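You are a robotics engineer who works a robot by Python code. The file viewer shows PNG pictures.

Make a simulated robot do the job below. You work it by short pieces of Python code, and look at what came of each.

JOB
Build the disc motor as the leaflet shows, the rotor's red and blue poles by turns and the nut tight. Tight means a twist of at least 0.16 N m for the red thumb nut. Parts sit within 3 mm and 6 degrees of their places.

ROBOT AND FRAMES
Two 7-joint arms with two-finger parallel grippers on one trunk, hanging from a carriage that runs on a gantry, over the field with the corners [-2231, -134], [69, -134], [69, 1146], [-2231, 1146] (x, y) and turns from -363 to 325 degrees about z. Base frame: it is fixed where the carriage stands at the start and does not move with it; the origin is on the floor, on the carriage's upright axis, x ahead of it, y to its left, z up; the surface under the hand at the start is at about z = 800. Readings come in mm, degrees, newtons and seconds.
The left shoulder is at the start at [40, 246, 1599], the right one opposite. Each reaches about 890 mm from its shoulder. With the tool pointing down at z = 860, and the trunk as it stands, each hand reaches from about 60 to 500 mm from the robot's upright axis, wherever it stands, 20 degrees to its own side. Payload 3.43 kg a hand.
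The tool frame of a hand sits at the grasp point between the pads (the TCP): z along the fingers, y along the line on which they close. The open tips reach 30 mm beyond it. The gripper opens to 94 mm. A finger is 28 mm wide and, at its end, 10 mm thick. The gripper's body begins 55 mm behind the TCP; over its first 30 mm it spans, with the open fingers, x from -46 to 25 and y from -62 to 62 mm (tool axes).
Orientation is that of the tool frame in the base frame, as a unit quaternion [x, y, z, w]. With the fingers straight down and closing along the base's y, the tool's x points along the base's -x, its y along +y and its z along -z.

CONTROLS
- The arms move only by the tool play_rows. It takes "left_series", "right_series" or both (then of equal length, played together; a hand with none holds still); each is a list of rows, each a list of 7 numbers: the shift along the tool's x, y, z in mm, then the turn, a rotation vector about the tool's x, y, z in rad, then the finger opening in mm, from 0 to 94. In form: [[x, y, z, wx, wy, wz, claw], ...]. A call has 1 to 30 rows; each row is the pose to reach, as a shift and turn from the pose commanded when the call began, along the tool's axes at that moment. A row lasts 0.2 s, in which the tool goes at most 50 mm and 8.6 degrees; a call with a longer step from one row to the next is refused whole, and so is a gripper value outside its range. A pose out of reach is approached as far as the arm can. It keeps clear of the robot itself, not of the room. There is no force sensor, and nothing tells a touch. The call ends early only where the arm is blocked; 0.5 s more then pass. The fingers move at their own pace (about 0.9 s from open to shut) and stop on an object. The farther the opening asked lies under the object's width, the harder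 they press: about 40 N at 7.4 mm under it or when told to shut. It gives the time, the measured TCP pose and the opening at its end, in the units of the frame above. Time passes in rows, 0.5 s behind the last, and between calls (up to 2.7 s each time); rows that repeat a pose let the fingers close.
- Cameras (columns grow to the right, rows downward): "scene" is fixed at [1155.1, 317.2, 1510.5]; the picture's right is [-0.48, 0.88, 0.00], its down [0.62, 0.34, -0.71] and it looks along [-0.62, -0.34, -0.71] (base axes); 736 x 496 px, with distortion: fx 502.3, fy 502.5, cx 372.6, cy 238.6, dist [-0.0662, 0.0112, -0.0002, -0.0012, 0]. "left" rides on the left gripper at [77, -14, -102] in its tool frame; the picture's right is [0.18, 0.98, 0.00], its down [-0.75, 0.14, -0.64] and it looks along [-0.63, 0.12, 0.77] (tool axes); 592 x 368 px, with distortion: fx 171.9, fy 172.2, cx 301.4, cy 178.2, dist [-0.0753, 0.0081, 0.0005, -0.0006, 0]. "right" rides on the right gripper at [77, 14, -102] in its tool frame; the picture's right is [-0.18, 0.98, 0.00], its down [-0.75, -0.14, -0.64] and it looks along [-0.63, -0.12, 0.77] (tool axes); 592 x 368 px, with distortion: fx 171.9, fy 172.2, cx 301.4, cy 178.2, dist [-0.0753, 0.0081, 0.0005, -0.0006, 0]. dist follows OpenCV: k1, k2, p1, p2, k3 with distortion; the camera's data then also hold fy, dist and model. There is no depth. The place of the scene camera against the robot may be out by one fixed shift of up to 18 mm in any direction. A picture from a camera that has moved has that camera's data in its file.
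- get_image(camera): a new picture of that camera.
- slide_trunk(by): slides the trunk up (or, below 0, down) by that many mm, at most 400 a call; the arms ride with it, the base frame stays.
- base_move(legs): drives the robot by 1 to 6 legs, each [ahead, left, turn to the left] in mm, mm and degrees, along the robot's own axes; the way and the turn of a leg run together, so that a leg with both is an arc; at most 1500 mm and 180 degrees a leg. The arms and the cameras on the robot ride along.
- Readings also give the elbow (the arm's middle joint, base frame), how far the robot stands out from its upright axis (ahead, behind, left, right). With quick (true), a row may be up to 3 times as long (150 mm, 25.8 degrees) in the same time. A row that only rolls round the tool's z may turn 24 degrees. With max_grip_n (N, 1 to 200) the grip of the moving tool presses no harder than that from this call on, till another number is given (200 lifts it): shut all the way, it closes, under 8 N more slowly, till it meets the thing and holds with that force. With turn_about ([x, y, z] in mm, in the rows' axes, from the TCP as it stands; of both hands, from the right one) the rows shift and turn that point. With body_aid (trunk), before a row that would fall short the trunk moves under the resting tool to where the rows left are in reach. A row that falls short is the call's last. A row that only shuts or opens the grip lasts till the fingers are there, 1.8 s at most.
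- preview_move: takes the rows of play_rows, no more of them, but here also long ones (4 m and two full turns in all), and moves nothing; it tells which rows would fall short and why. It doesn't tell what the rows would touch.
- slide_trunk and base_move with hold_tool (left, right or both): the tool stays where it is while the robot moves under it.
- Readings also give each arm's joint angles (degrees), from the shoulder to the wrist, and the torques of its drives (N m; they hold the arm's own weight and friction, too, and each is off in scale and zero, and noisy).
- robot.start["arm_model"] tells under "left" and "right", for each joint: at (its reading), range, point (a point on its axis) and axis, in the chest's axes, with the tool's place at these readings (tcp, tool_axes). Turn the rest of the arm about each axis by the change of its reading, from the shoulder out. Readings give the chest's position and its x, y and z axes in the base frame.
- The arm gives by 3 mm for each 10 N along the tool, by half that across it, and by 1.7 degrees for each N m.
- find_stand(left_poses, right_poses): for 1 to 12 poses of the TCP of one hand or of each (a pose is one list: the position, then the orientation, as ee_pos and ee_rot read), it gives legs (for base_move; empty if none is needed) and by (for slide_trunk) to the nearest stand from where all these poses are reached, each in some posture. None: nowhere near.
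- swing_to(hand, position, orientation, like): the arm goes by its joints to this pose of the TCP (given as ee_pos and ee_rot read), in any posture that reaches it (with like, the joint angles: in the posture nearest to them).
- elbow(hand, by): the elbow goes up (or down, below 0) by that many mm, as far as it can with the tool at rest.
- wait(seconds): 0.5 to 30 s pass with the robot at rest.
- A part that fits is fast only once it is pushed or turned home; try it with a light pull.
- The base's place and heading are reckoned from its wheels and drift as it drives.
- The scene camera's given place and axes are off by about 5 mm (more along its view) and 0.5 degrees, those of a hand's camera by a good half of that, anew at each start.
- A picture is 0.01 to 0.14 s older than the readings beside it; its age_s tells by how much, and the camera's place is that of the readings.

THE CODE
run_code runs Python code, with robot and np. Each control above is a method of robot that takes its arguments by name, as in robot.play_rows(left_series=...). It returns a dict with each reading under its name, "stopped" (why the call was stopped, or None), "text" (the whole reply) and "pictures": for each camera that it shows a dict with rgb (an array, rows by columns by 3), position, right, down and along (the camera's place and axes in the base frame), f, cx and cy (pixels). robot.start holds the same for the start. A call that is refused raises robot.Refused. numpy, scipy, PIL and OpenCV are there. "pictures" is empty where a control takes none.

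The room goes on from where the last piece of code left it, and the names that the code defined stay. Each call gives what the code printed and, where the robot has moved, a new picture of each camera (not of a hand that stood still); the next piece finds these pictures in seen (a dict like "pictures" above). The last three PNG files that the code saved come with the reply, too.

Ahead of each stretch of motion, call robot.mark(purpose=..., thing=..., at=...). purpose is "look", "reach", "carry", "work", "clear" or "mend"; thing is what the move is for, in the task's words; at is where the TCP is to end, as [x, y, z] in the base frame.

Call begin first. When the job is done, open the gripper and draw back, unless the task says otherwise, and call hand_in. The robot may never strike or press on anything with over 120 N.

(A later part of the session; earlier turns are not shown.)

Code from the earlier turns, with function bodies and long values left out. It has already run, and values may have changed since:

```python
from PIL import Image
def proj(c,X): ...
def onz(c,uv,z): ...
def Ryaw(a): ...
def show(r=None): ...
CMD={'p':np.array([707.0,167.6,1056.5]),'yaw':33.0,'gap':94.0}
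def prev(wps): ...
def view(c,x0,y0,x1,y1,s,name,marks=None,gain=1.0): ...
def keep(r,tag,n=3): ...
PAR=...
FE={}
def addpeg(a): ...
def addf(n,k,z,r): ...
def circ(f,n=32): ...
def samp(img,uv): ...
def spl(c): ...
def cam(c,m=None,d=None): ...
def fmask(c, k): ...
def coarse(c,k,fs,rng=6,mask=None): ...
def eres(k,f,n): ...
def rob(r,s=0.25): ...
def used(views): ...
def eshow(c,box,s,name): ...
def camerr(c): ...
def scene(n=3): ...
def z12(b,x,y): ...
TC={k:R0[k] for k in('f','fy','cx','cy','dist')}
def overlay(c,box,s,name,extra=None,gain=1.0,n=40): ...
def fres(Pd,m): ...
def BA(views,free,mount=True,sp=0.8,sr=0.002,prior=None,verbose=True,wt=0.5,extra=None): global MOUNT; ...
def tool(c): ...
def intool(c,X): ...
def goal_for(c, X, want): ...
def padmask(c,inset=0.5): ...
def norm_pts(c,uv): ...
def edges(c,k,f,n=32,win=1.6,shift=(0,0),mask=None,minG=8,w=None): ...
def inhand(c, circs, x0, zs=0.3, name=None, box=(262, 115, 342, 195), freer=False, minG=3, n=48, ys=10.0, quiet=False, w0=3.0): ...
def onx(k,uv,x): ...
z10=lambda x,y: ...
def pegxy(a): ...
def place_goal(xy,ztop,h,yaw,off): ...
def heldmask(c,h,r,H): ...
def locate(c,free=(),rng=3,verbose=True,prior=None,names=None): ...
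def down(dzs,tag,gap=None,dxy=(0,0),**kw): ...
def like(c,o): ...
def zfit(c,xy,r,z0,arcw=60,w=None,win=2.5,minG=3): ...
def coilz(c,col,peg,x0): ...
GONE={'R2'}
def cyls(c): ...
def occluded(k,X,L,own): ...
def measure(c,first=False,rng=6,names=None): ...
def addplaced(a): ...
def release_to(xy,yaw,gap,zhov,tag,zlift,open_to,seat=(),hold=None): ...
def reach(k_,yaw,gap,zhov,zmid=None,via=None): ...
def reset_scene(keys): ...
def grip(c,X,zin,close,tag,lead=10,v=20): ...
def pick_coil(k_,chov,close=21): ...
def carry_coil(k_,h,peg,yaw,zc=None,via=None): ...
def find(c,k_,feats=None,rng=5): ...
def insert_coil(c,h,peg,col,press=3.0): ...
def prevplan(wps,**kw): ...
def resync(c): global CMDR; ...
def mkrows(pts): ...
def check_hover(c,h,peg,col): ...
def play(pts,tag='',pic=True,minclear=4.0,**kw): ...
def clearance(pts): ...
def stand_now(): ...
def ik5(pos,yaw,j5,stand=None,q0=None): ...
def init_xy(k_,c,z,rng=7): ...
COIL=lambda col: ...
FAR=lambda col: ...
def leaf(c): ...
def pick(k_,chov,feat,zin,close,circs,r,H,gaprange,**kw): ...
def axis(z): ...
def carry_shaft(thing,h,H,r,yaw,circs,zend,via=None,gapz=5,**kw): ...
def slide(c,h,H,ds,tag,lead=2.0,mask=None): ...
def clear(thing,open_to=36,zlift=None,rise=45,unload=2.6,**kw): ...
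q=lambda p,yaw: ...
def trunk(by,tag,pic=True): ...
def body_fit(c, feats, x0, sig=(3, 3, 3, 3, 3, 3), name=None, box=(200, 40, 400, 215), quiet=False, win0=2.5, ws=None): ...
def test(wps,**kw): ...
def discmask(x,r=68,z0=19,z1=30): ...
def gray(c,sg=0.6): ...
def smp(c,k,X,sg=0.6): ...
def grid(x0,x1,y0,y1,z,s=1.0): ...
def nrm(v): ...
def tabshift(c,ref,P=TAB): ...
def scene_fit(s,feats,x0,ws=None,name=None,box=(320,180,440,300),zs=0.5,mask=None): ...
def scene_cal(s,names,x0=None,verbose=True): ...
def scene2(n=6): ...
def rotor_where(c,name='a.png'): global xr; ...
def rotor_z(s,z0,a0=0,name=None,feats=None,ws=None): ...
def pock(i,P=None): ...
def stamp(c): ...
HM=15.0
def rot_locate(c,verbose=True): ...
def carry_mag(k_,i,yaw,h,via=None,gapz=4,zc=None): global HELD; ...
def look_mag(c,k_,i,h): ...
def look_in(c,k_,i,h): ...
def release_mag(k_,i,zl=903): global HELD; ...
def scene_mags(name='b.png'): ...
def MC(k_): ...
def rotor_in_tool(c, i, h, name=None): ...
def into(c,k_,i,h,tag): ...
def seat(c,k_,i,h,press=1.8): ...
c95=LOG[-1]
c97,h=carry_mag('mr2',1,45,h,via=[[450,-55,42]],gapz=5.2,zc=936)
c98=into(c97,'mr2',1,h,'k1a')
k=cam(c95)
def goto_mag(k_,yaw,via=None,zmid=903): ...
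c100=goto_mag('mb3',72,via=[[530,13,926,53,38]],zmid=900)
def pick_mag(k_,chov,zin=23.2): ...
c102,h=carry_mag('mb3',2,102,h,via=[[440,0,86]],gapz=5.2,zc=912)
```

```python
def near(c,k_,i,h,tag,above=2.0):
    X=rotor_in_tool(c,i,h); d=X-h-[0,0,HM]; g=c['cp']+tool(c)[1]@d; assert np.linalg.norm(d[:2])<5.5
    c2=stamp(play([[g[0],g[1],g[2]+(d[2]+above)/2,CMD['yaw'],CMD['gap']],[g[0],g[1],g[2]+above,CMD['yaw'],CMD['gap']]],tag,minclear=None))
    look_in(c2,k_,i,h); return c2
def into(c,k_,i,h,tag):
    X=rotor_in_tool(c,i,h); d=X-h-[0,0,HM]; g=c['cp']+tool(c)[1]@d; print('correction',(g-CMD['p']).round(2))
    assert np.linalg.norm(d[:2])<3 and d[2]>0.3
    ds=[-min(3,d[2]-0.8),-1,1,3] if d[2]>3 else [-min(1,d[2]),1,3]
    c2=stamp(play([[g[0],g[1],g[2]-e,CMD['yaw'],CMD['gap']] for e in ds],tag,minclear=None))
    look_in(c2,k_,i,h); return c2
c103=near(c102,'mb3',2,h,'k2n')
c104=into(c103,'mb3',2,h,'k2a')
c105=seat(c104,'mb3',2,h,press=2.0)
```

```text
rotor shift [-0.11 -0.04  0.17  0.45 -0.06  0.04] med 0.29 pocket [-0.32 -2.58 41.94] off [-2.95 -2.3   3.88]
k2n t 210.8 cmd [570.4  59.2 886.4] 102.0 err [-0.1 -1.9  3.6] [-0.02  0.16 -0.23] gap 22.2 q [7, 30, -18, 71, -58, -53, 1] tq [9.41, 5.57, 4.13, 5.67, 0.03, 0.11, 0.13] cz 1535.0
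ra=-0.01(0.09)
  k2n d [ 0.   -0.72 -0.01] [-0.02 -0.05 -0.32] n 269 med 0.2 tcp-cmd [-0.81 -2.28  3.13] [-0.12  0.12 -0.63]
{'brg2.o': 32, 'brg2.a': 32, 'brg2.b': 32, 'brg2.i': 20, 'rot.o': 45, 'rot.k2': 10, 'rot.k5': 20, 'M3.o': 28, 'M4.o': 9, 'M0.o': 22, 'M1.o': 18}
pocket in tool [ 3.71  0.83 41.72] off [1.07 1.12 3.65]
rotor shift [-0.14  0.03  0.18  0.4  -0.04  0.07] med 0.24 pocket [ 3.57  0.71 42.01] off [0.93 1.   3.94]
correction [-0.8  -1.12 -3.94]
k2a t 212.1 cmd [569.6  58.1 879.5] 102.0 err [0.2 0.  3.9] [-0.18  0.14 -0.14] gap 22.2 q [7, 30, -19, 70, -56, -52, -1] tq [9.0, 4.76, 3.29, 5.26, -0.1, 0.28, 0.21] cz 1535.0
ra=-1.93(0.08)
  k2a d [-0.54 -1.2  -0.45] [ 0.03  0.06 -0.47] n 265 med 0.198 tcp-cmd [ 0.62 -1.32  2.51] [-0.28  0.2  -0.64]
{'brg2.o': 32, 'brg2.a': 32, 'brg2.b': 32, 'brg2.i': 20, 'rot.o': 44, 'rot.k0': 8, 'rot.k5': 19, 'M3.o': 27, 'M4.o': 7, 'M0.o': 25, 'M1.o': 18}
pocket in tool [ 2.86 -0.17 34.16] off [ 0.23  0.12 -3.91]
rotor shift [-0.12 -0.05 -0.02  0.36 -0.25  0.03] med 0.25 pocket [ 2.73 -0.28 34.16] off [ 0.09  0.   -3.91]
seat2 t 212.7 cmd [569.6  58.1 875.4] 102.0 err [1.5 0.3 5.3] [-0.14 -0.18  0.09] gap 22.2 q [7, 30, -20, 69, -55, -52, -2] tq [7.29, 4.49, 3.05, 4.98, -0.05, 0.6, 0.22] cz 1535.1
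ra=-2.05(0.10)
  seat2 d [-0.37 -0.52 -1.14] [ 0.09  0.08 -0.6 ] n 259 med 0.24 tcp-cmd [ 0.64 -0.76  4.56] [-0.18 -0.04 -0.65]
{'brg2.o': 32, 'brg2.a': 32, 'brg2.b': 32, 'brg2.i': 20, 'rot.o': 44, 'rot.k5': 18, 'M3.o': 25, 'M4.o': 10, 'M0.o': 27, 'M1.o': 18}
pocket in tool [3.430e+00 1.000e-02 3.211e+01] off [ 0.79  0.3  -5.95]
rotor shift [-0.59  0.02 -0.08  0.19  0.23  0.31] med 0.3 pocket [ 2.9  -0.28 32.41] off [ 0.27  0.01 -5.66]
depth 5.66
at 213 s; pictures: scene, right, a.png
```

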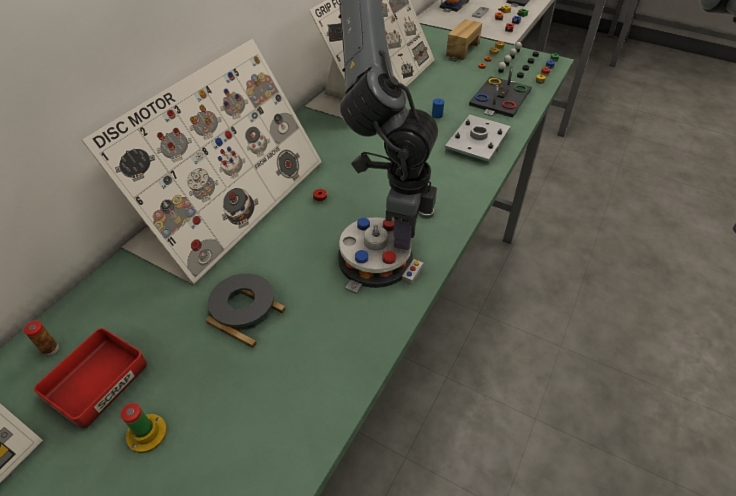

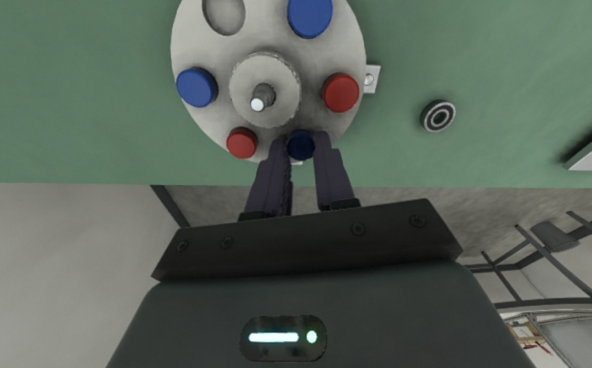

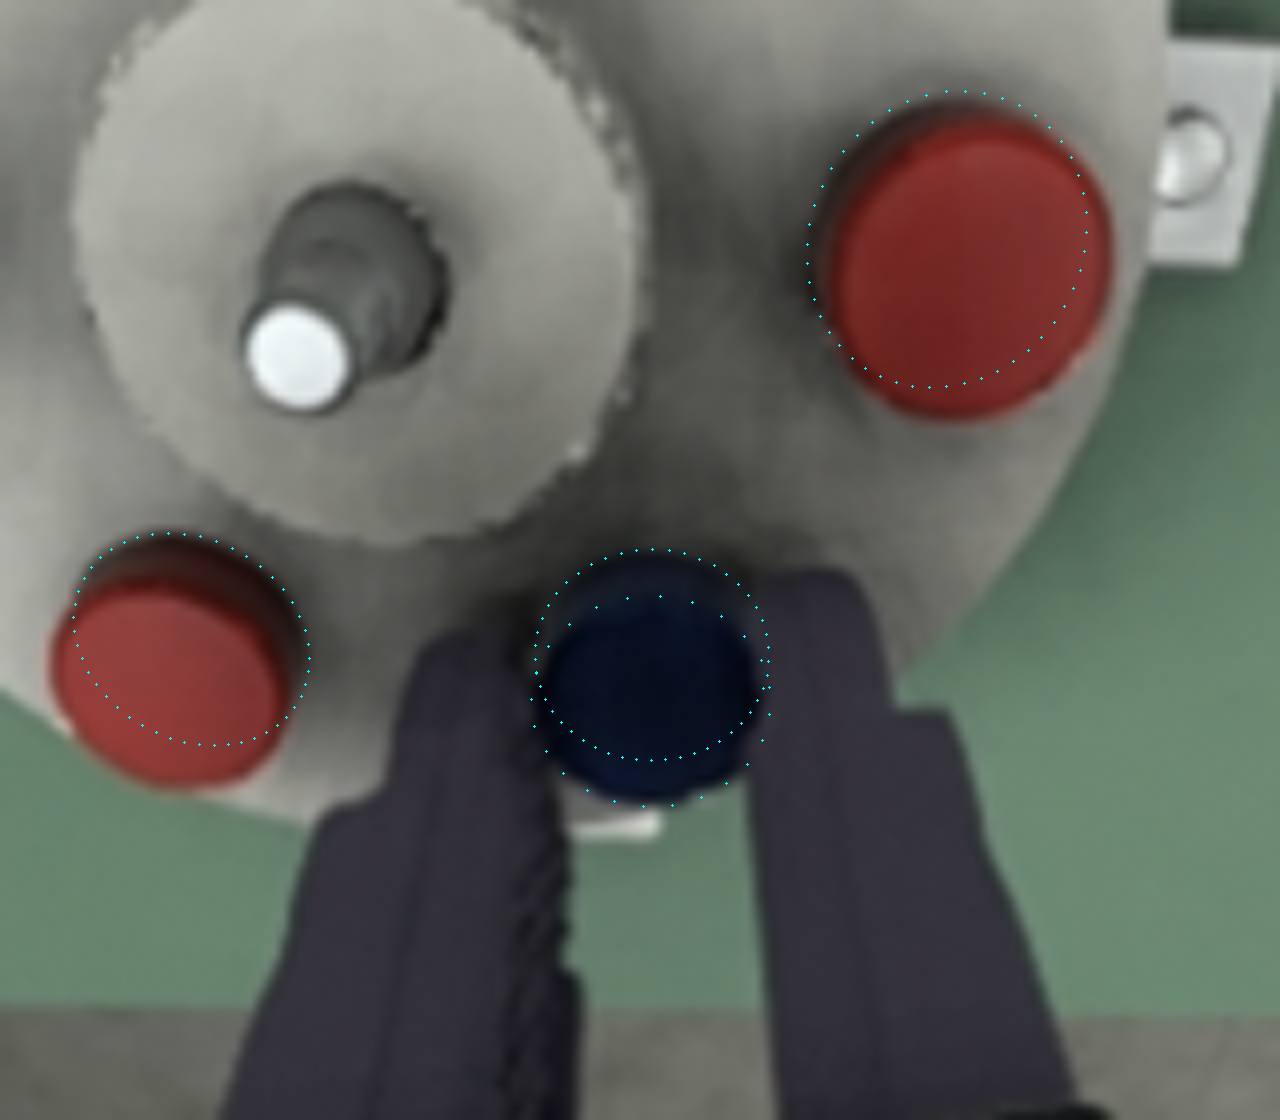

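```python
release_mag('mb3',2,zl=905)
OFF=np.array([0.0,-1.2,2.4])
c106=goto_mag('mr3',80,via=[[480,25,905,96,38]],zmid=900)
a=scene_mags()
```

```text
clear t 214.9 cmd [569.6  58.1 905. ] 102.0 err [ 3.1 -0.5  0.1] [ 0.02 -0.16  0.02] gap 29.4 q [6, 30, -17, 74, -62, -54, 3] tq [8.88, 5.96, 4.13, 5.62, -0.23, 0.2, 0.2] cz 1535.0
hovmr3 t 217.8 cmd [ 244.5 -101.2  863.6] 80.0 err [1.2 2.  2.1] [ 0.31 -0.19  0.18] gap 37.7 q [-48, 40, -26, 104, -5, -44, 3] tq [-6.88, 3.23, 0.78, 4.73, -0.05, 0.04, 0.19] cz 1535.1
mr3x=244.92(0.65) mr3y=-103.10(0.59) nutx=496.89(0.39) nuty=-175.94(0.37)
  hovmr3 d [ 0.35 -0.09  0.11] [-0.02 -0.08 -0.01] n 81 med 0.145 tcp-cmd [-0.49  0.13  1.17] [ 0.14 -0.16  0.28]
mr3 {'mr3.o': 30} moved [ 0.38 -0.66] in tool [ 1.95 -1.09 47.25]
med 0.16
on axis: z 868.06 side [-0.12  0.22] angle -1.14
at 218 s; pictures: scene, right, a.png, b.png
```

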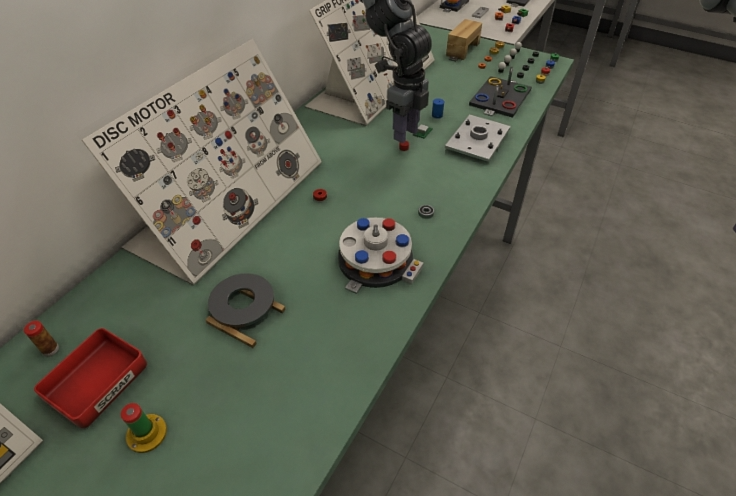

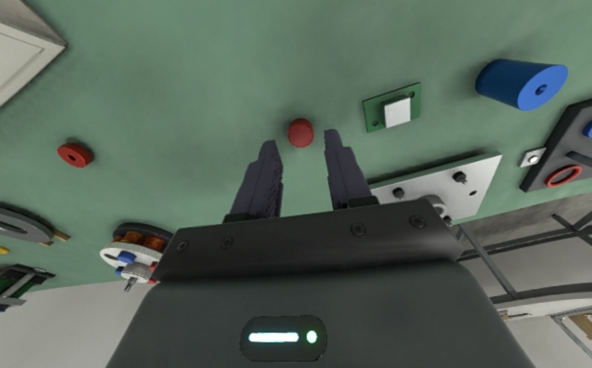

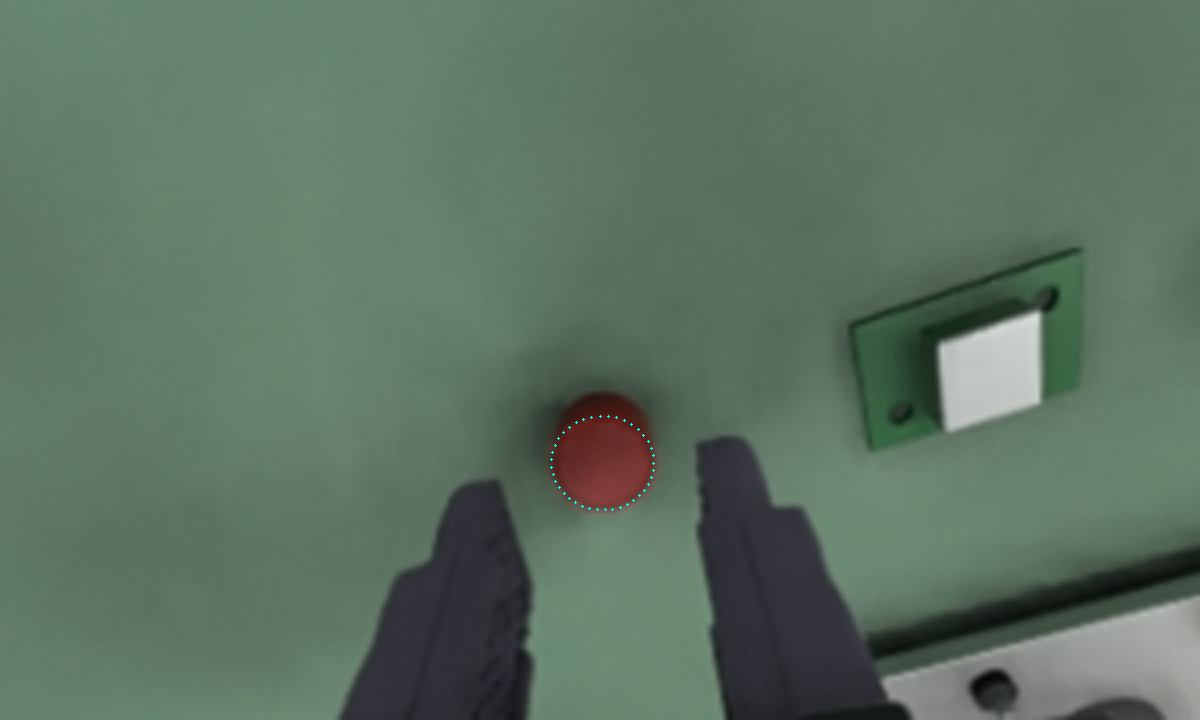

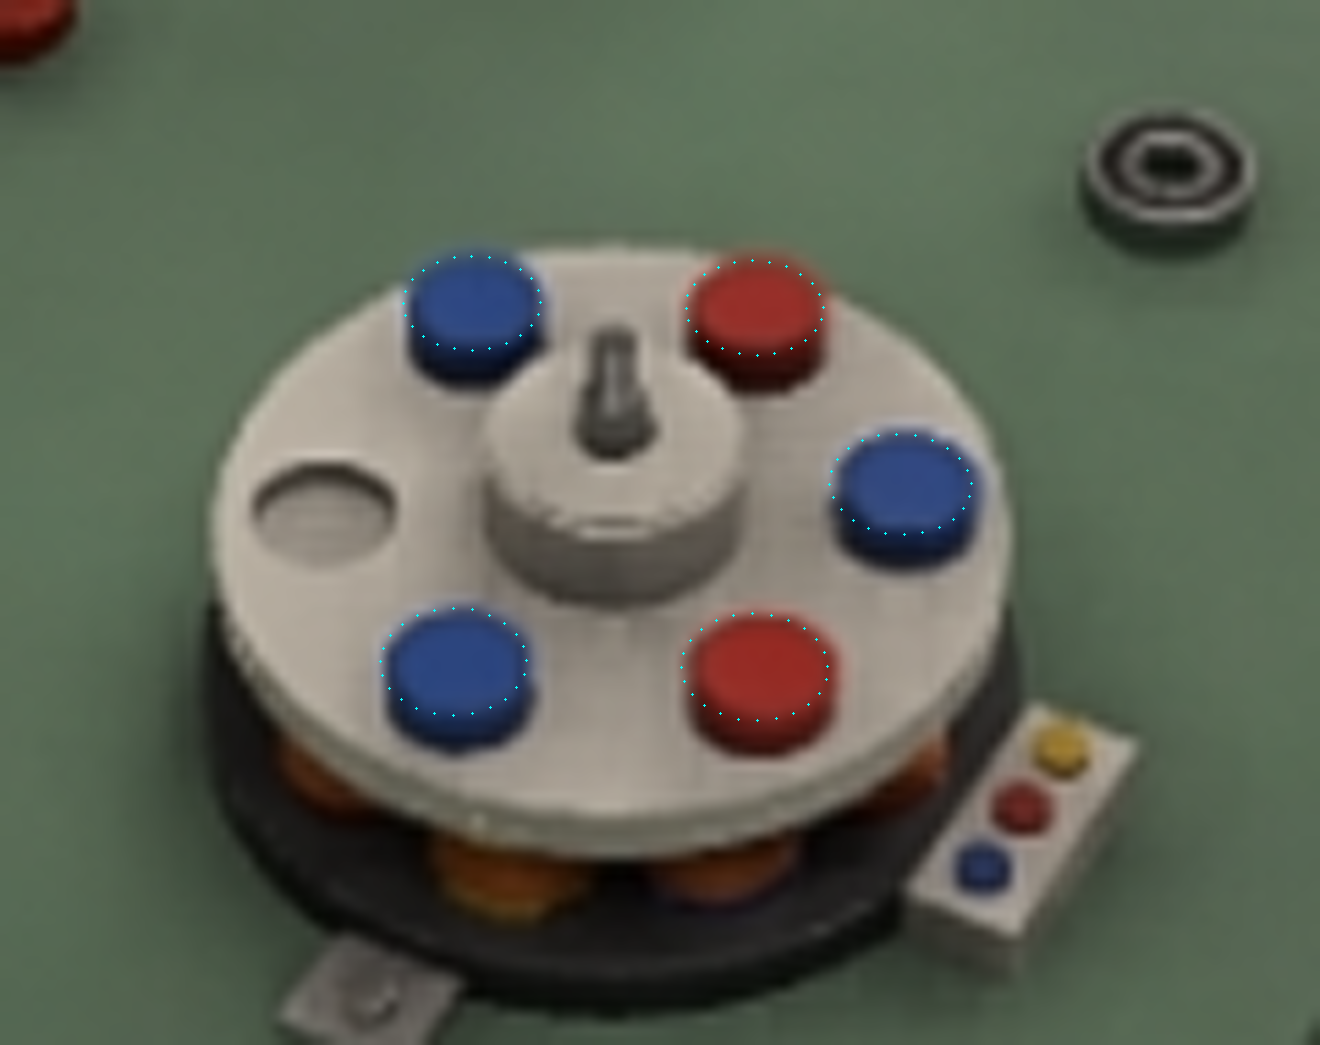

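```python
PAR['ra']=-1.6; PAR['rotx']=593.2; PAR['roty']=11.8
c107,h=pick_mag('mr3',c106,zin=22.9)
OFFM=np.array([-0.3,-1.5,2.4])
c108,h=carry_mag('mr3',5,100,h,via=[[420,-80,89],[575,-62,99]],gapz=5.2,zc=912)
X=rotor_in_tool(c108,5,h)
```

```text
gripmr3 t 219.6 cmd [ 245.4 -103.3  839.2] 80.0 err [1.7 2.8 1.3] [ 0.15 -0.18  0.34] gap 22.3 q [-45, 38, -28, 98, -5, -42, 2] tq [-6.47, 3.94, 0.51, 3.92, -0.07, 0.21, 0.21] cz 1535.1

  gripmr3 d [-0.05 -1.01 -0.18] [-0.03  0.03 -0.1 ] n 52 med 0.223 tcp-cmd [-0.33  0.97  1.97] [ 0.1  -0.13  0.25]
expected [8.400e-01 2.000e-02 2.369e+01]
in hand [ 0.07 -0.29 23.72] dr [-0.03 -0.03] n [12, 14] med [0.09, 0.13]
hovk5 t 222.8 cmd [616.1 -29.  889.3] 100.0 err [ 0.1 -2.3  1.9] [0.  0.  0.3] gap 22.4 q [8, 40, -20, 65, -58, -41, -1] tq [8.87, 10.28, 4.53, 3.56, -0.05, 0.26, 0.16] cz 1534.5
ra=-2.44(0.28)
  hovk5 d [0.53 0.53 0.5 ] [ 0.14  0.01 -0.31] n 181 med 0.256 tcp-cmd [ 0.28 -1.5   1.49] [-0.05 -0.03 -0.04]
{'brg2.o': 32, 'brg2.a': 32, 'brg2.b': 32, 'brg2.i': 20, 'rot.o': 25, 'M3.o': 20, 'M4.o': 19}
in hand [ 0.24 -0.33 23.74] dr [-0.04 -0.04] n [13, 14] med [0.11, 0.14]
pocket in tool [ 0.15  0.96 43.02] off [-0.09  1.29  4.28]
rotor shift [-0.83  0.34 -0.01  0.59 -0.25 -0.21] med 0.2 pocket [-0.81  0.91 43.01] off [-1.05  1.24  4.28]
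at 223 s; pictures: scene, right, b.png, a.png
```

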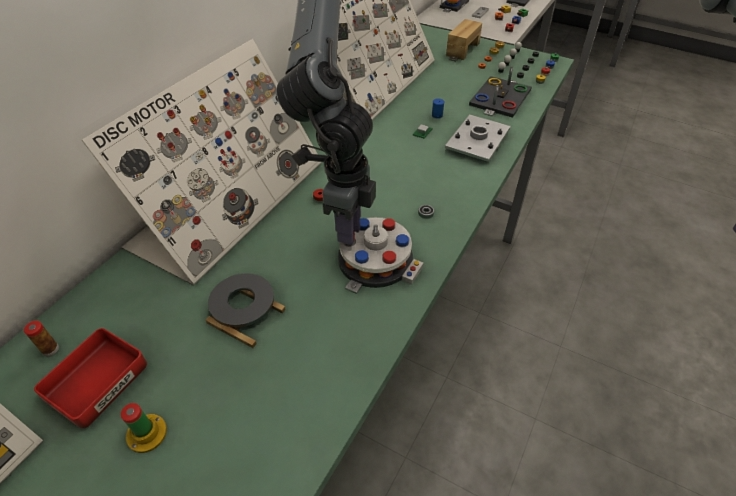

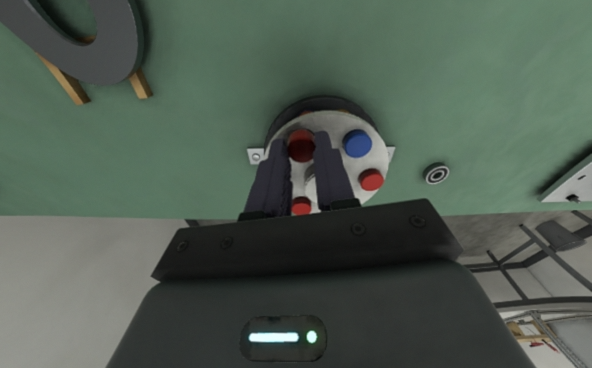

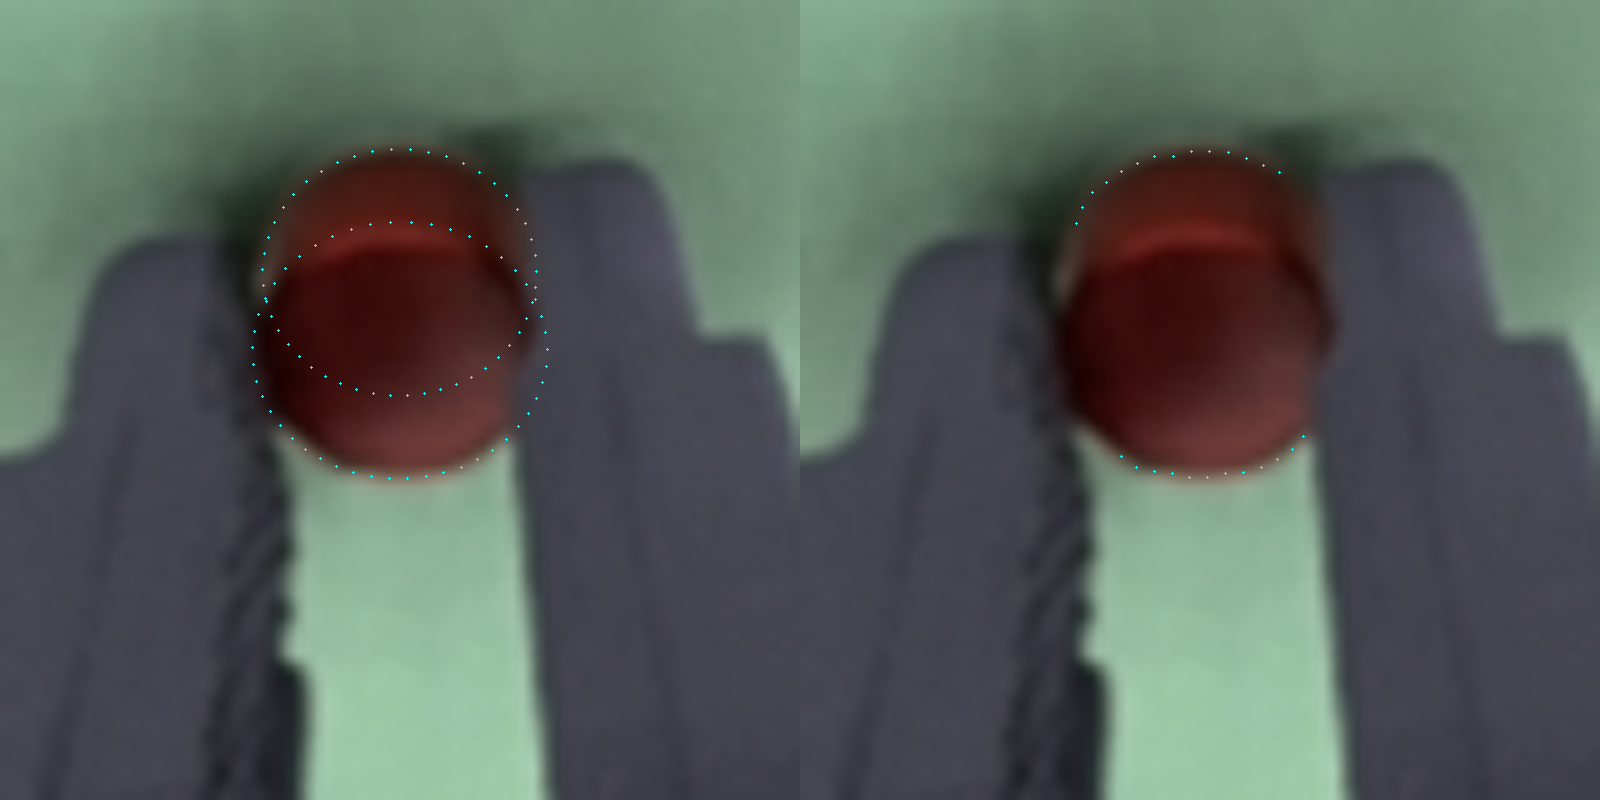

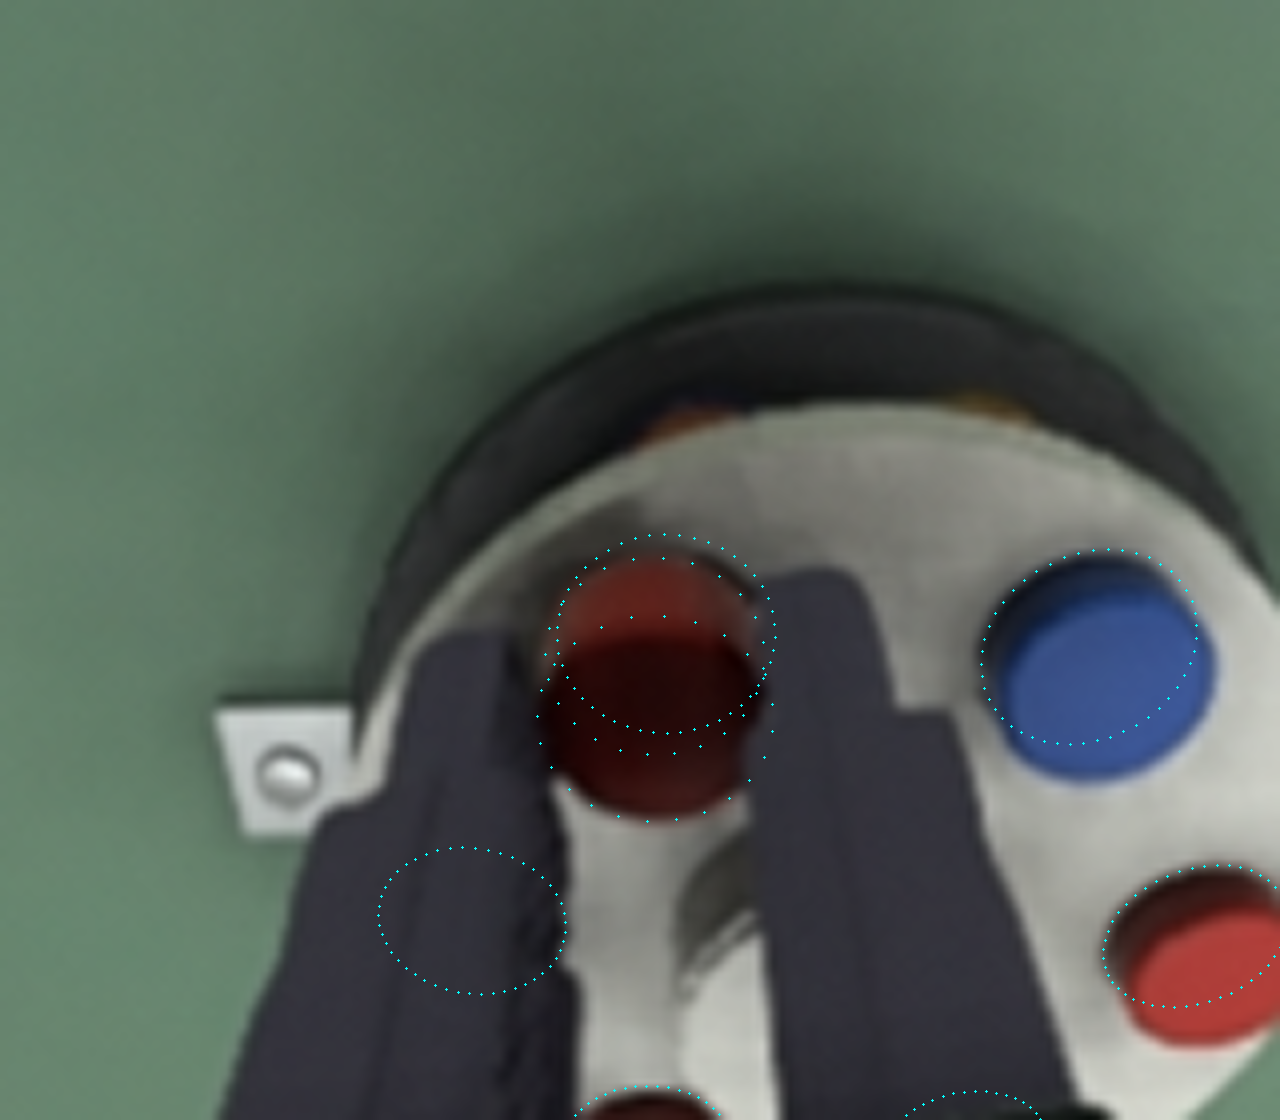

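```python
kt=cam(TC)
im=view(c108,275,112,330,165,20,None,np.vstack([proj(kt,circ((-0.81,0.91,43.01,12.24),48)),proj(kt,circ((h[0],h[1],h[2]+14.2,12),48))]),gain=2.0)
Image.fromarray(im).save('a.png')
view(c108,275,112,330,165,20,'b.png',None,gain=2.0)
overlay(c108,(240,80,420,220),7,'c.png',gain=1.2)
E=c108['E']['rot.o']; print(np.round(E['idx']*360/96), np.round(eres(cam(c108),FE['rot.o'](PAR),E['n']),1))
```

```text
[158. 180. 184. 188. 191. 195. 202. 206. 210. 214. 218. 221. 225. 229.
 232. 236. 240. 259. 266. 270. 274. 296. 300. 308. 326.] [ 0.1 -0.4 -0.4 -0.2 -0.6  0.  -0.9 -0.7 -0.7 -0.7 -0.6 -0.8 -0.9 -0.7
 -0.3  0.3  0.9 -1.  -1.1 -0.9 -1.2 -1.2 -1.2 -1.1 -0.1]
at 223 s; pictures: a.png, b.png, c.png
```

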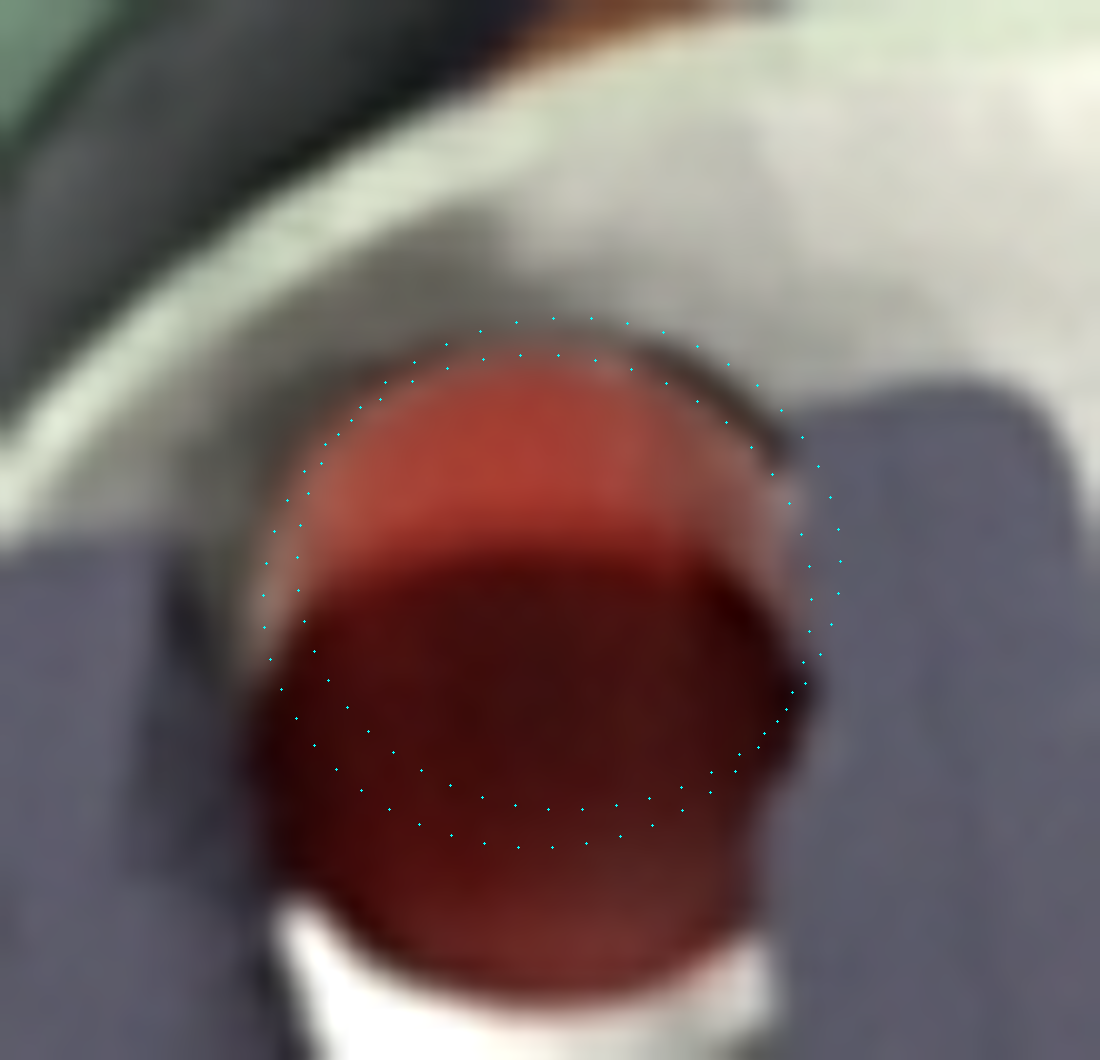

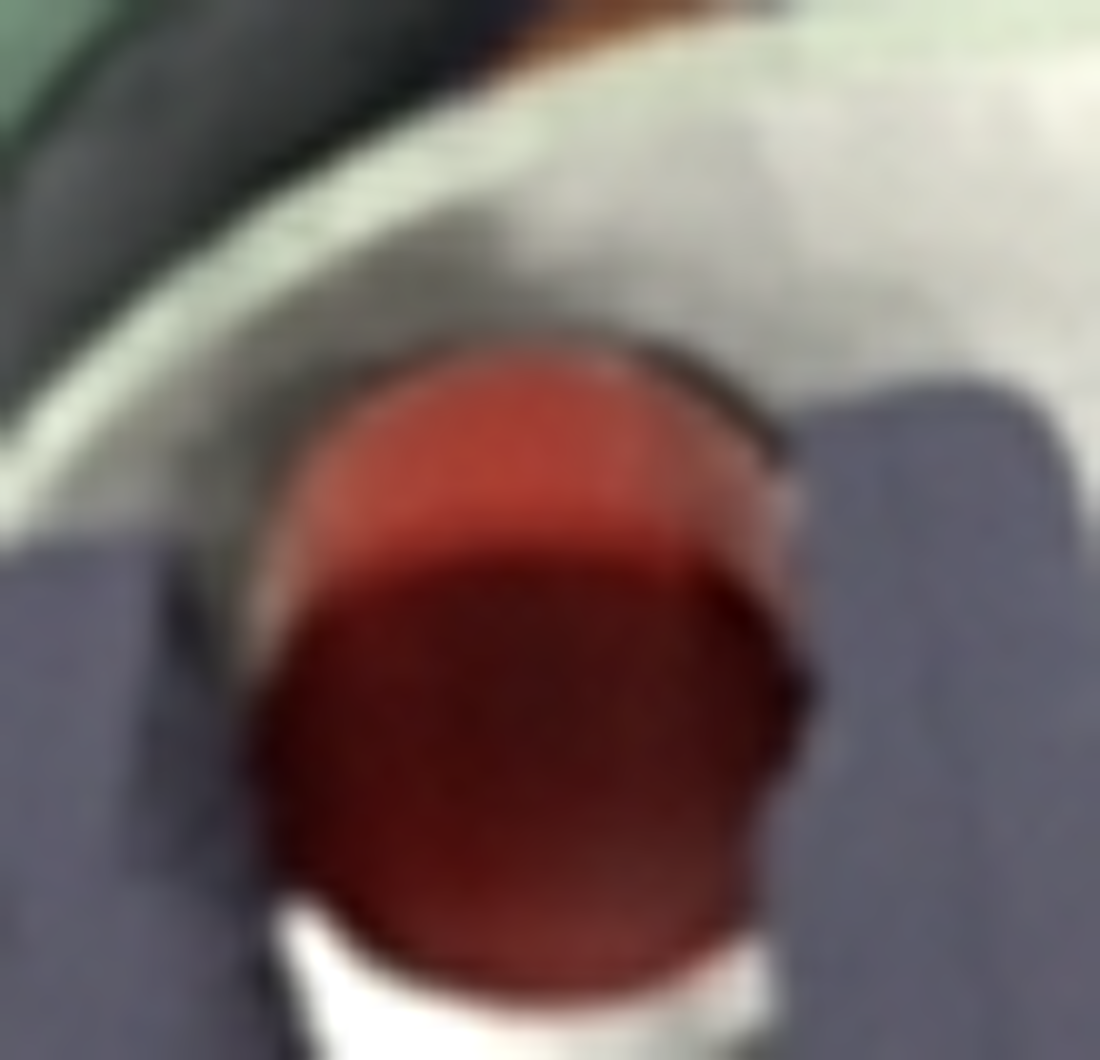

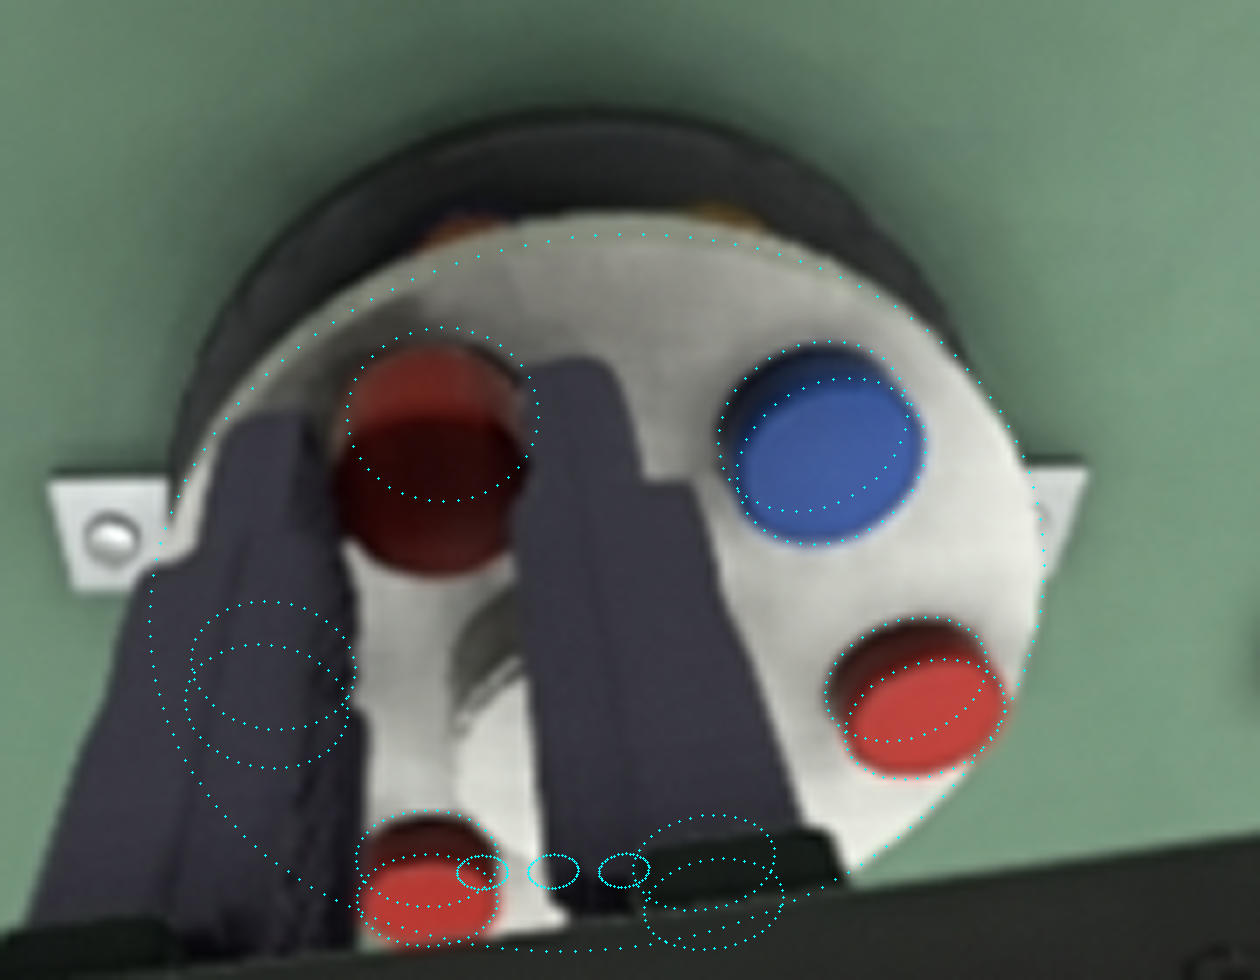

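```python
d=np.array([-1.2,0.75,43.0])-h-[0,0,HM]; g=c108['cp']+tool(c108)[1]@d; print(d.round(2),(g-CMD['p']).round(2))
c109=stamp(play([[g[0],g[1],g[2]-e,CMD['yaw'],CMD['gap']] for e in (-3,-1,1,3)],'k5a',minclear=None))
look_in(c109,'mr3',5,h); X=rotor_in_tool(c109,5,h)
```

```text
[-1.44  1.08  4.26] [-1.31  1.23 -4.27]
k5a t 223.8 cmd [614.8 -27.8 882.1] 100.0 err [ 2.3 -0.4  3.9] [0.07 0.09 0.39] gap 22.4 q [9, 39, -20, 64, -57, -41, -2] tq [8.29, 8.31, 4.67, 3.6, 0.29, 0.36, 0.14] cz 1534.6
ra=-1.81(0.27)
  k5a d [-0.39  0.12  0.21] [ 0.05  0.05 -0.16] n 185 med 0.266 tcp-cmd [ 0.65 -0.48  3.21] [-0.02  0.12  0.22]
{'brg2.o': 31, 'brg2.a': 32, 'brg2.b': 32, 'brg2.i': 20, 'rot.o': 30, 'M3.o': 20, 'M4.o': 19}
pocket in tool [ 2.41 -0.16 37.47] off [ 2.17  0.17 -1.27]
rotor shift [-0.15 -0.24 -0.13  0.09 -0.56  0.42] med 0.25 pocket [ 2.18 -0.06 37.8 ] off [ 1.93  0.27 -0.94]
at 224 s; pictures: scene, right, a.png
```

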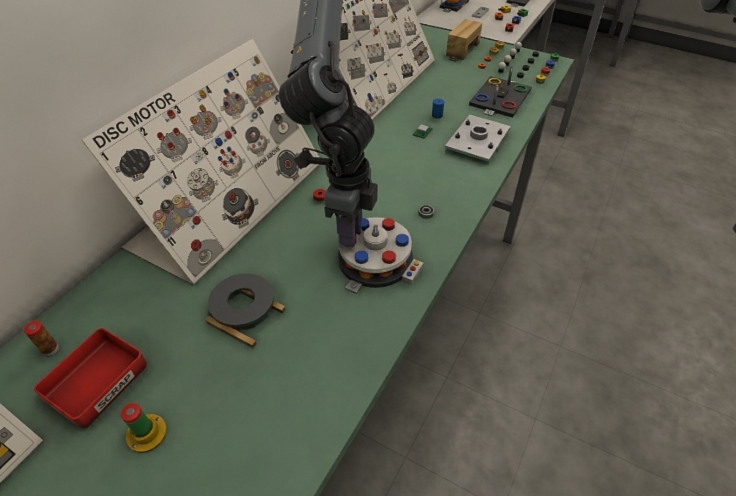

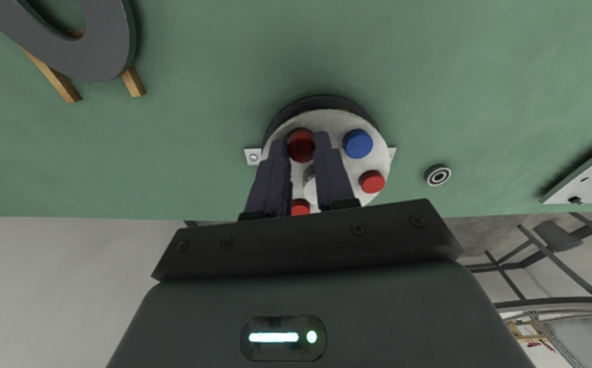

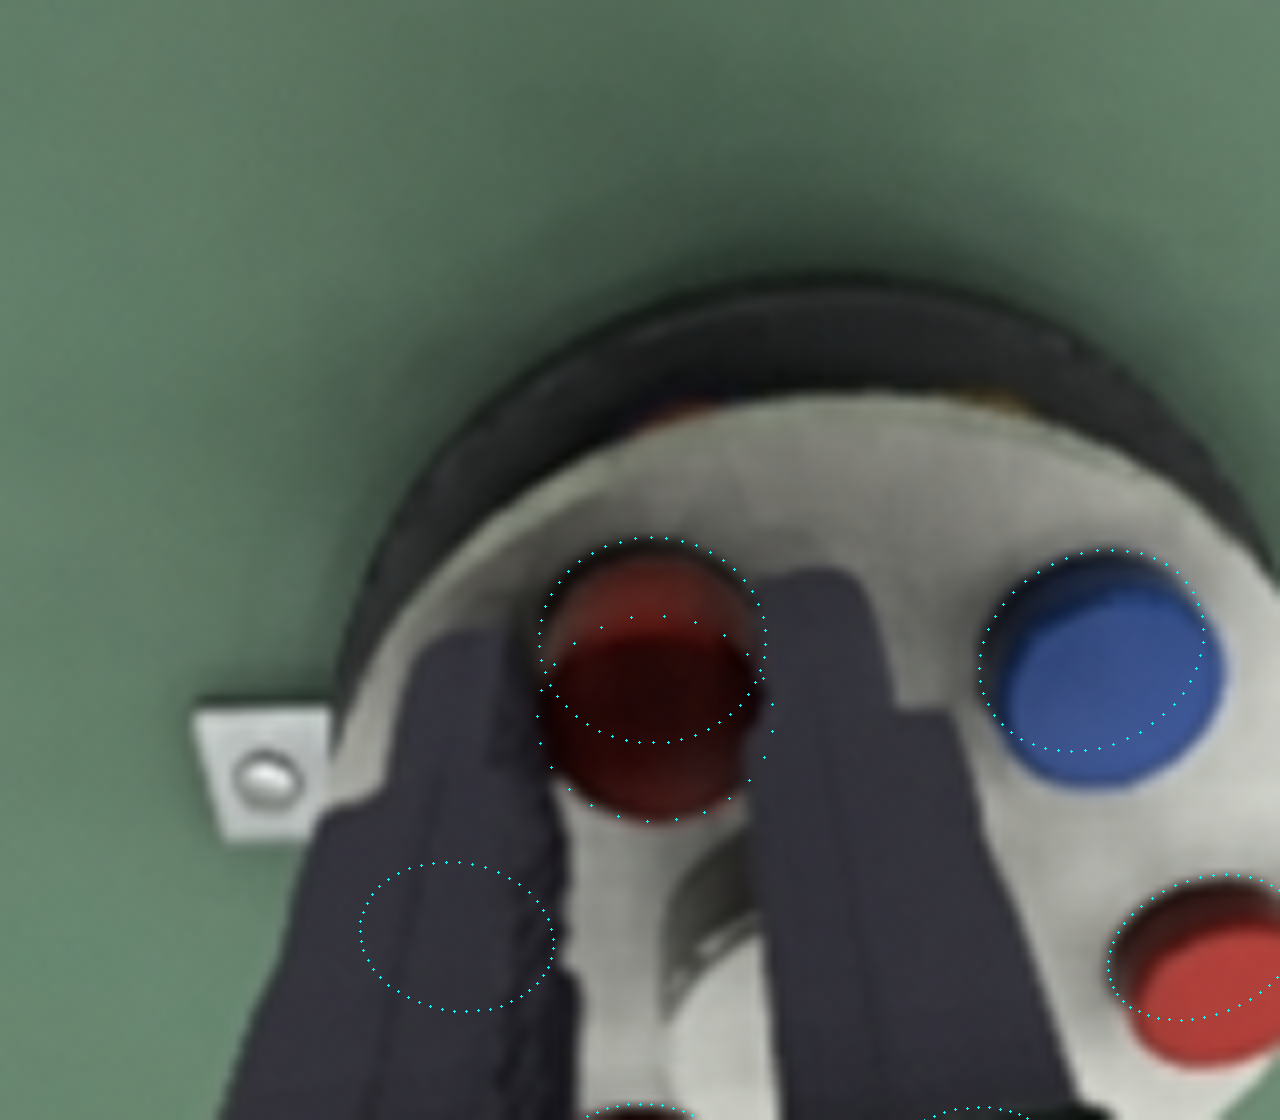

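```python
dd=tool(c109)[1]@np.array([1.6,0.2,0]); p=CMD['p'].copy(); print(dd)
c110=stamp(play([[p[0]+dd[0]*.6,p[1]+dd[1]*.6,p[2]+1.8,100,18.5],[p[0]+dd[0],p[1]+dd[1],p[2]+1.5,100,18.5],[p[0]+dd[0],p[1]+dd[1],p[2]-0.5,100,18.5]],'k5b',minclear=None))
look_in(c110,'mr3',5,h); X=rotor_in_tool(c110,5,h)
```

```text
[ 8.71252266e-02 -1.61009599e+00  2.88385449e-04]
k5b t 224.6 cmd [614.9 -29.4 881.6] 100.0 err [ 0.3 -0.   1.6] [0.  0.  0.3] gap 22.3 q [8, 39, -21, 64, -57, -41, -3] tq [8.76, 8.31, 4.65, 4.45, -0.06, 0.14, 0.14] cz 1534.5
ra=-2.30(0.27)
  k5b d [ 0.97 -0.04  0.38] [ 0.05 -0.05 -0.24] n 167 med 0.249 tcp-cmd [ 0.67 -1.31  2.22] [-0.06 -0.07  0.06]
{'brg2.o': 26, 'brg2.a': 26, 'brg2.b': 32, 'brg2.i': 20, 'rot.o': 27, 'M3.o': 16, 'M4.o': 19}
pocket in tool [6.000e-02 2.000e-02 3.597e+01] off [-0.18  0.35 -2.76]
rotor shift [-0.17  0.11 -0.02  0.28 -0.43  0.34] med 0.18 pocket [-0.15  0.28 36.15] off [-0.39  0.61 -2.59]
at 225 s; pictures: scene, a.png
```

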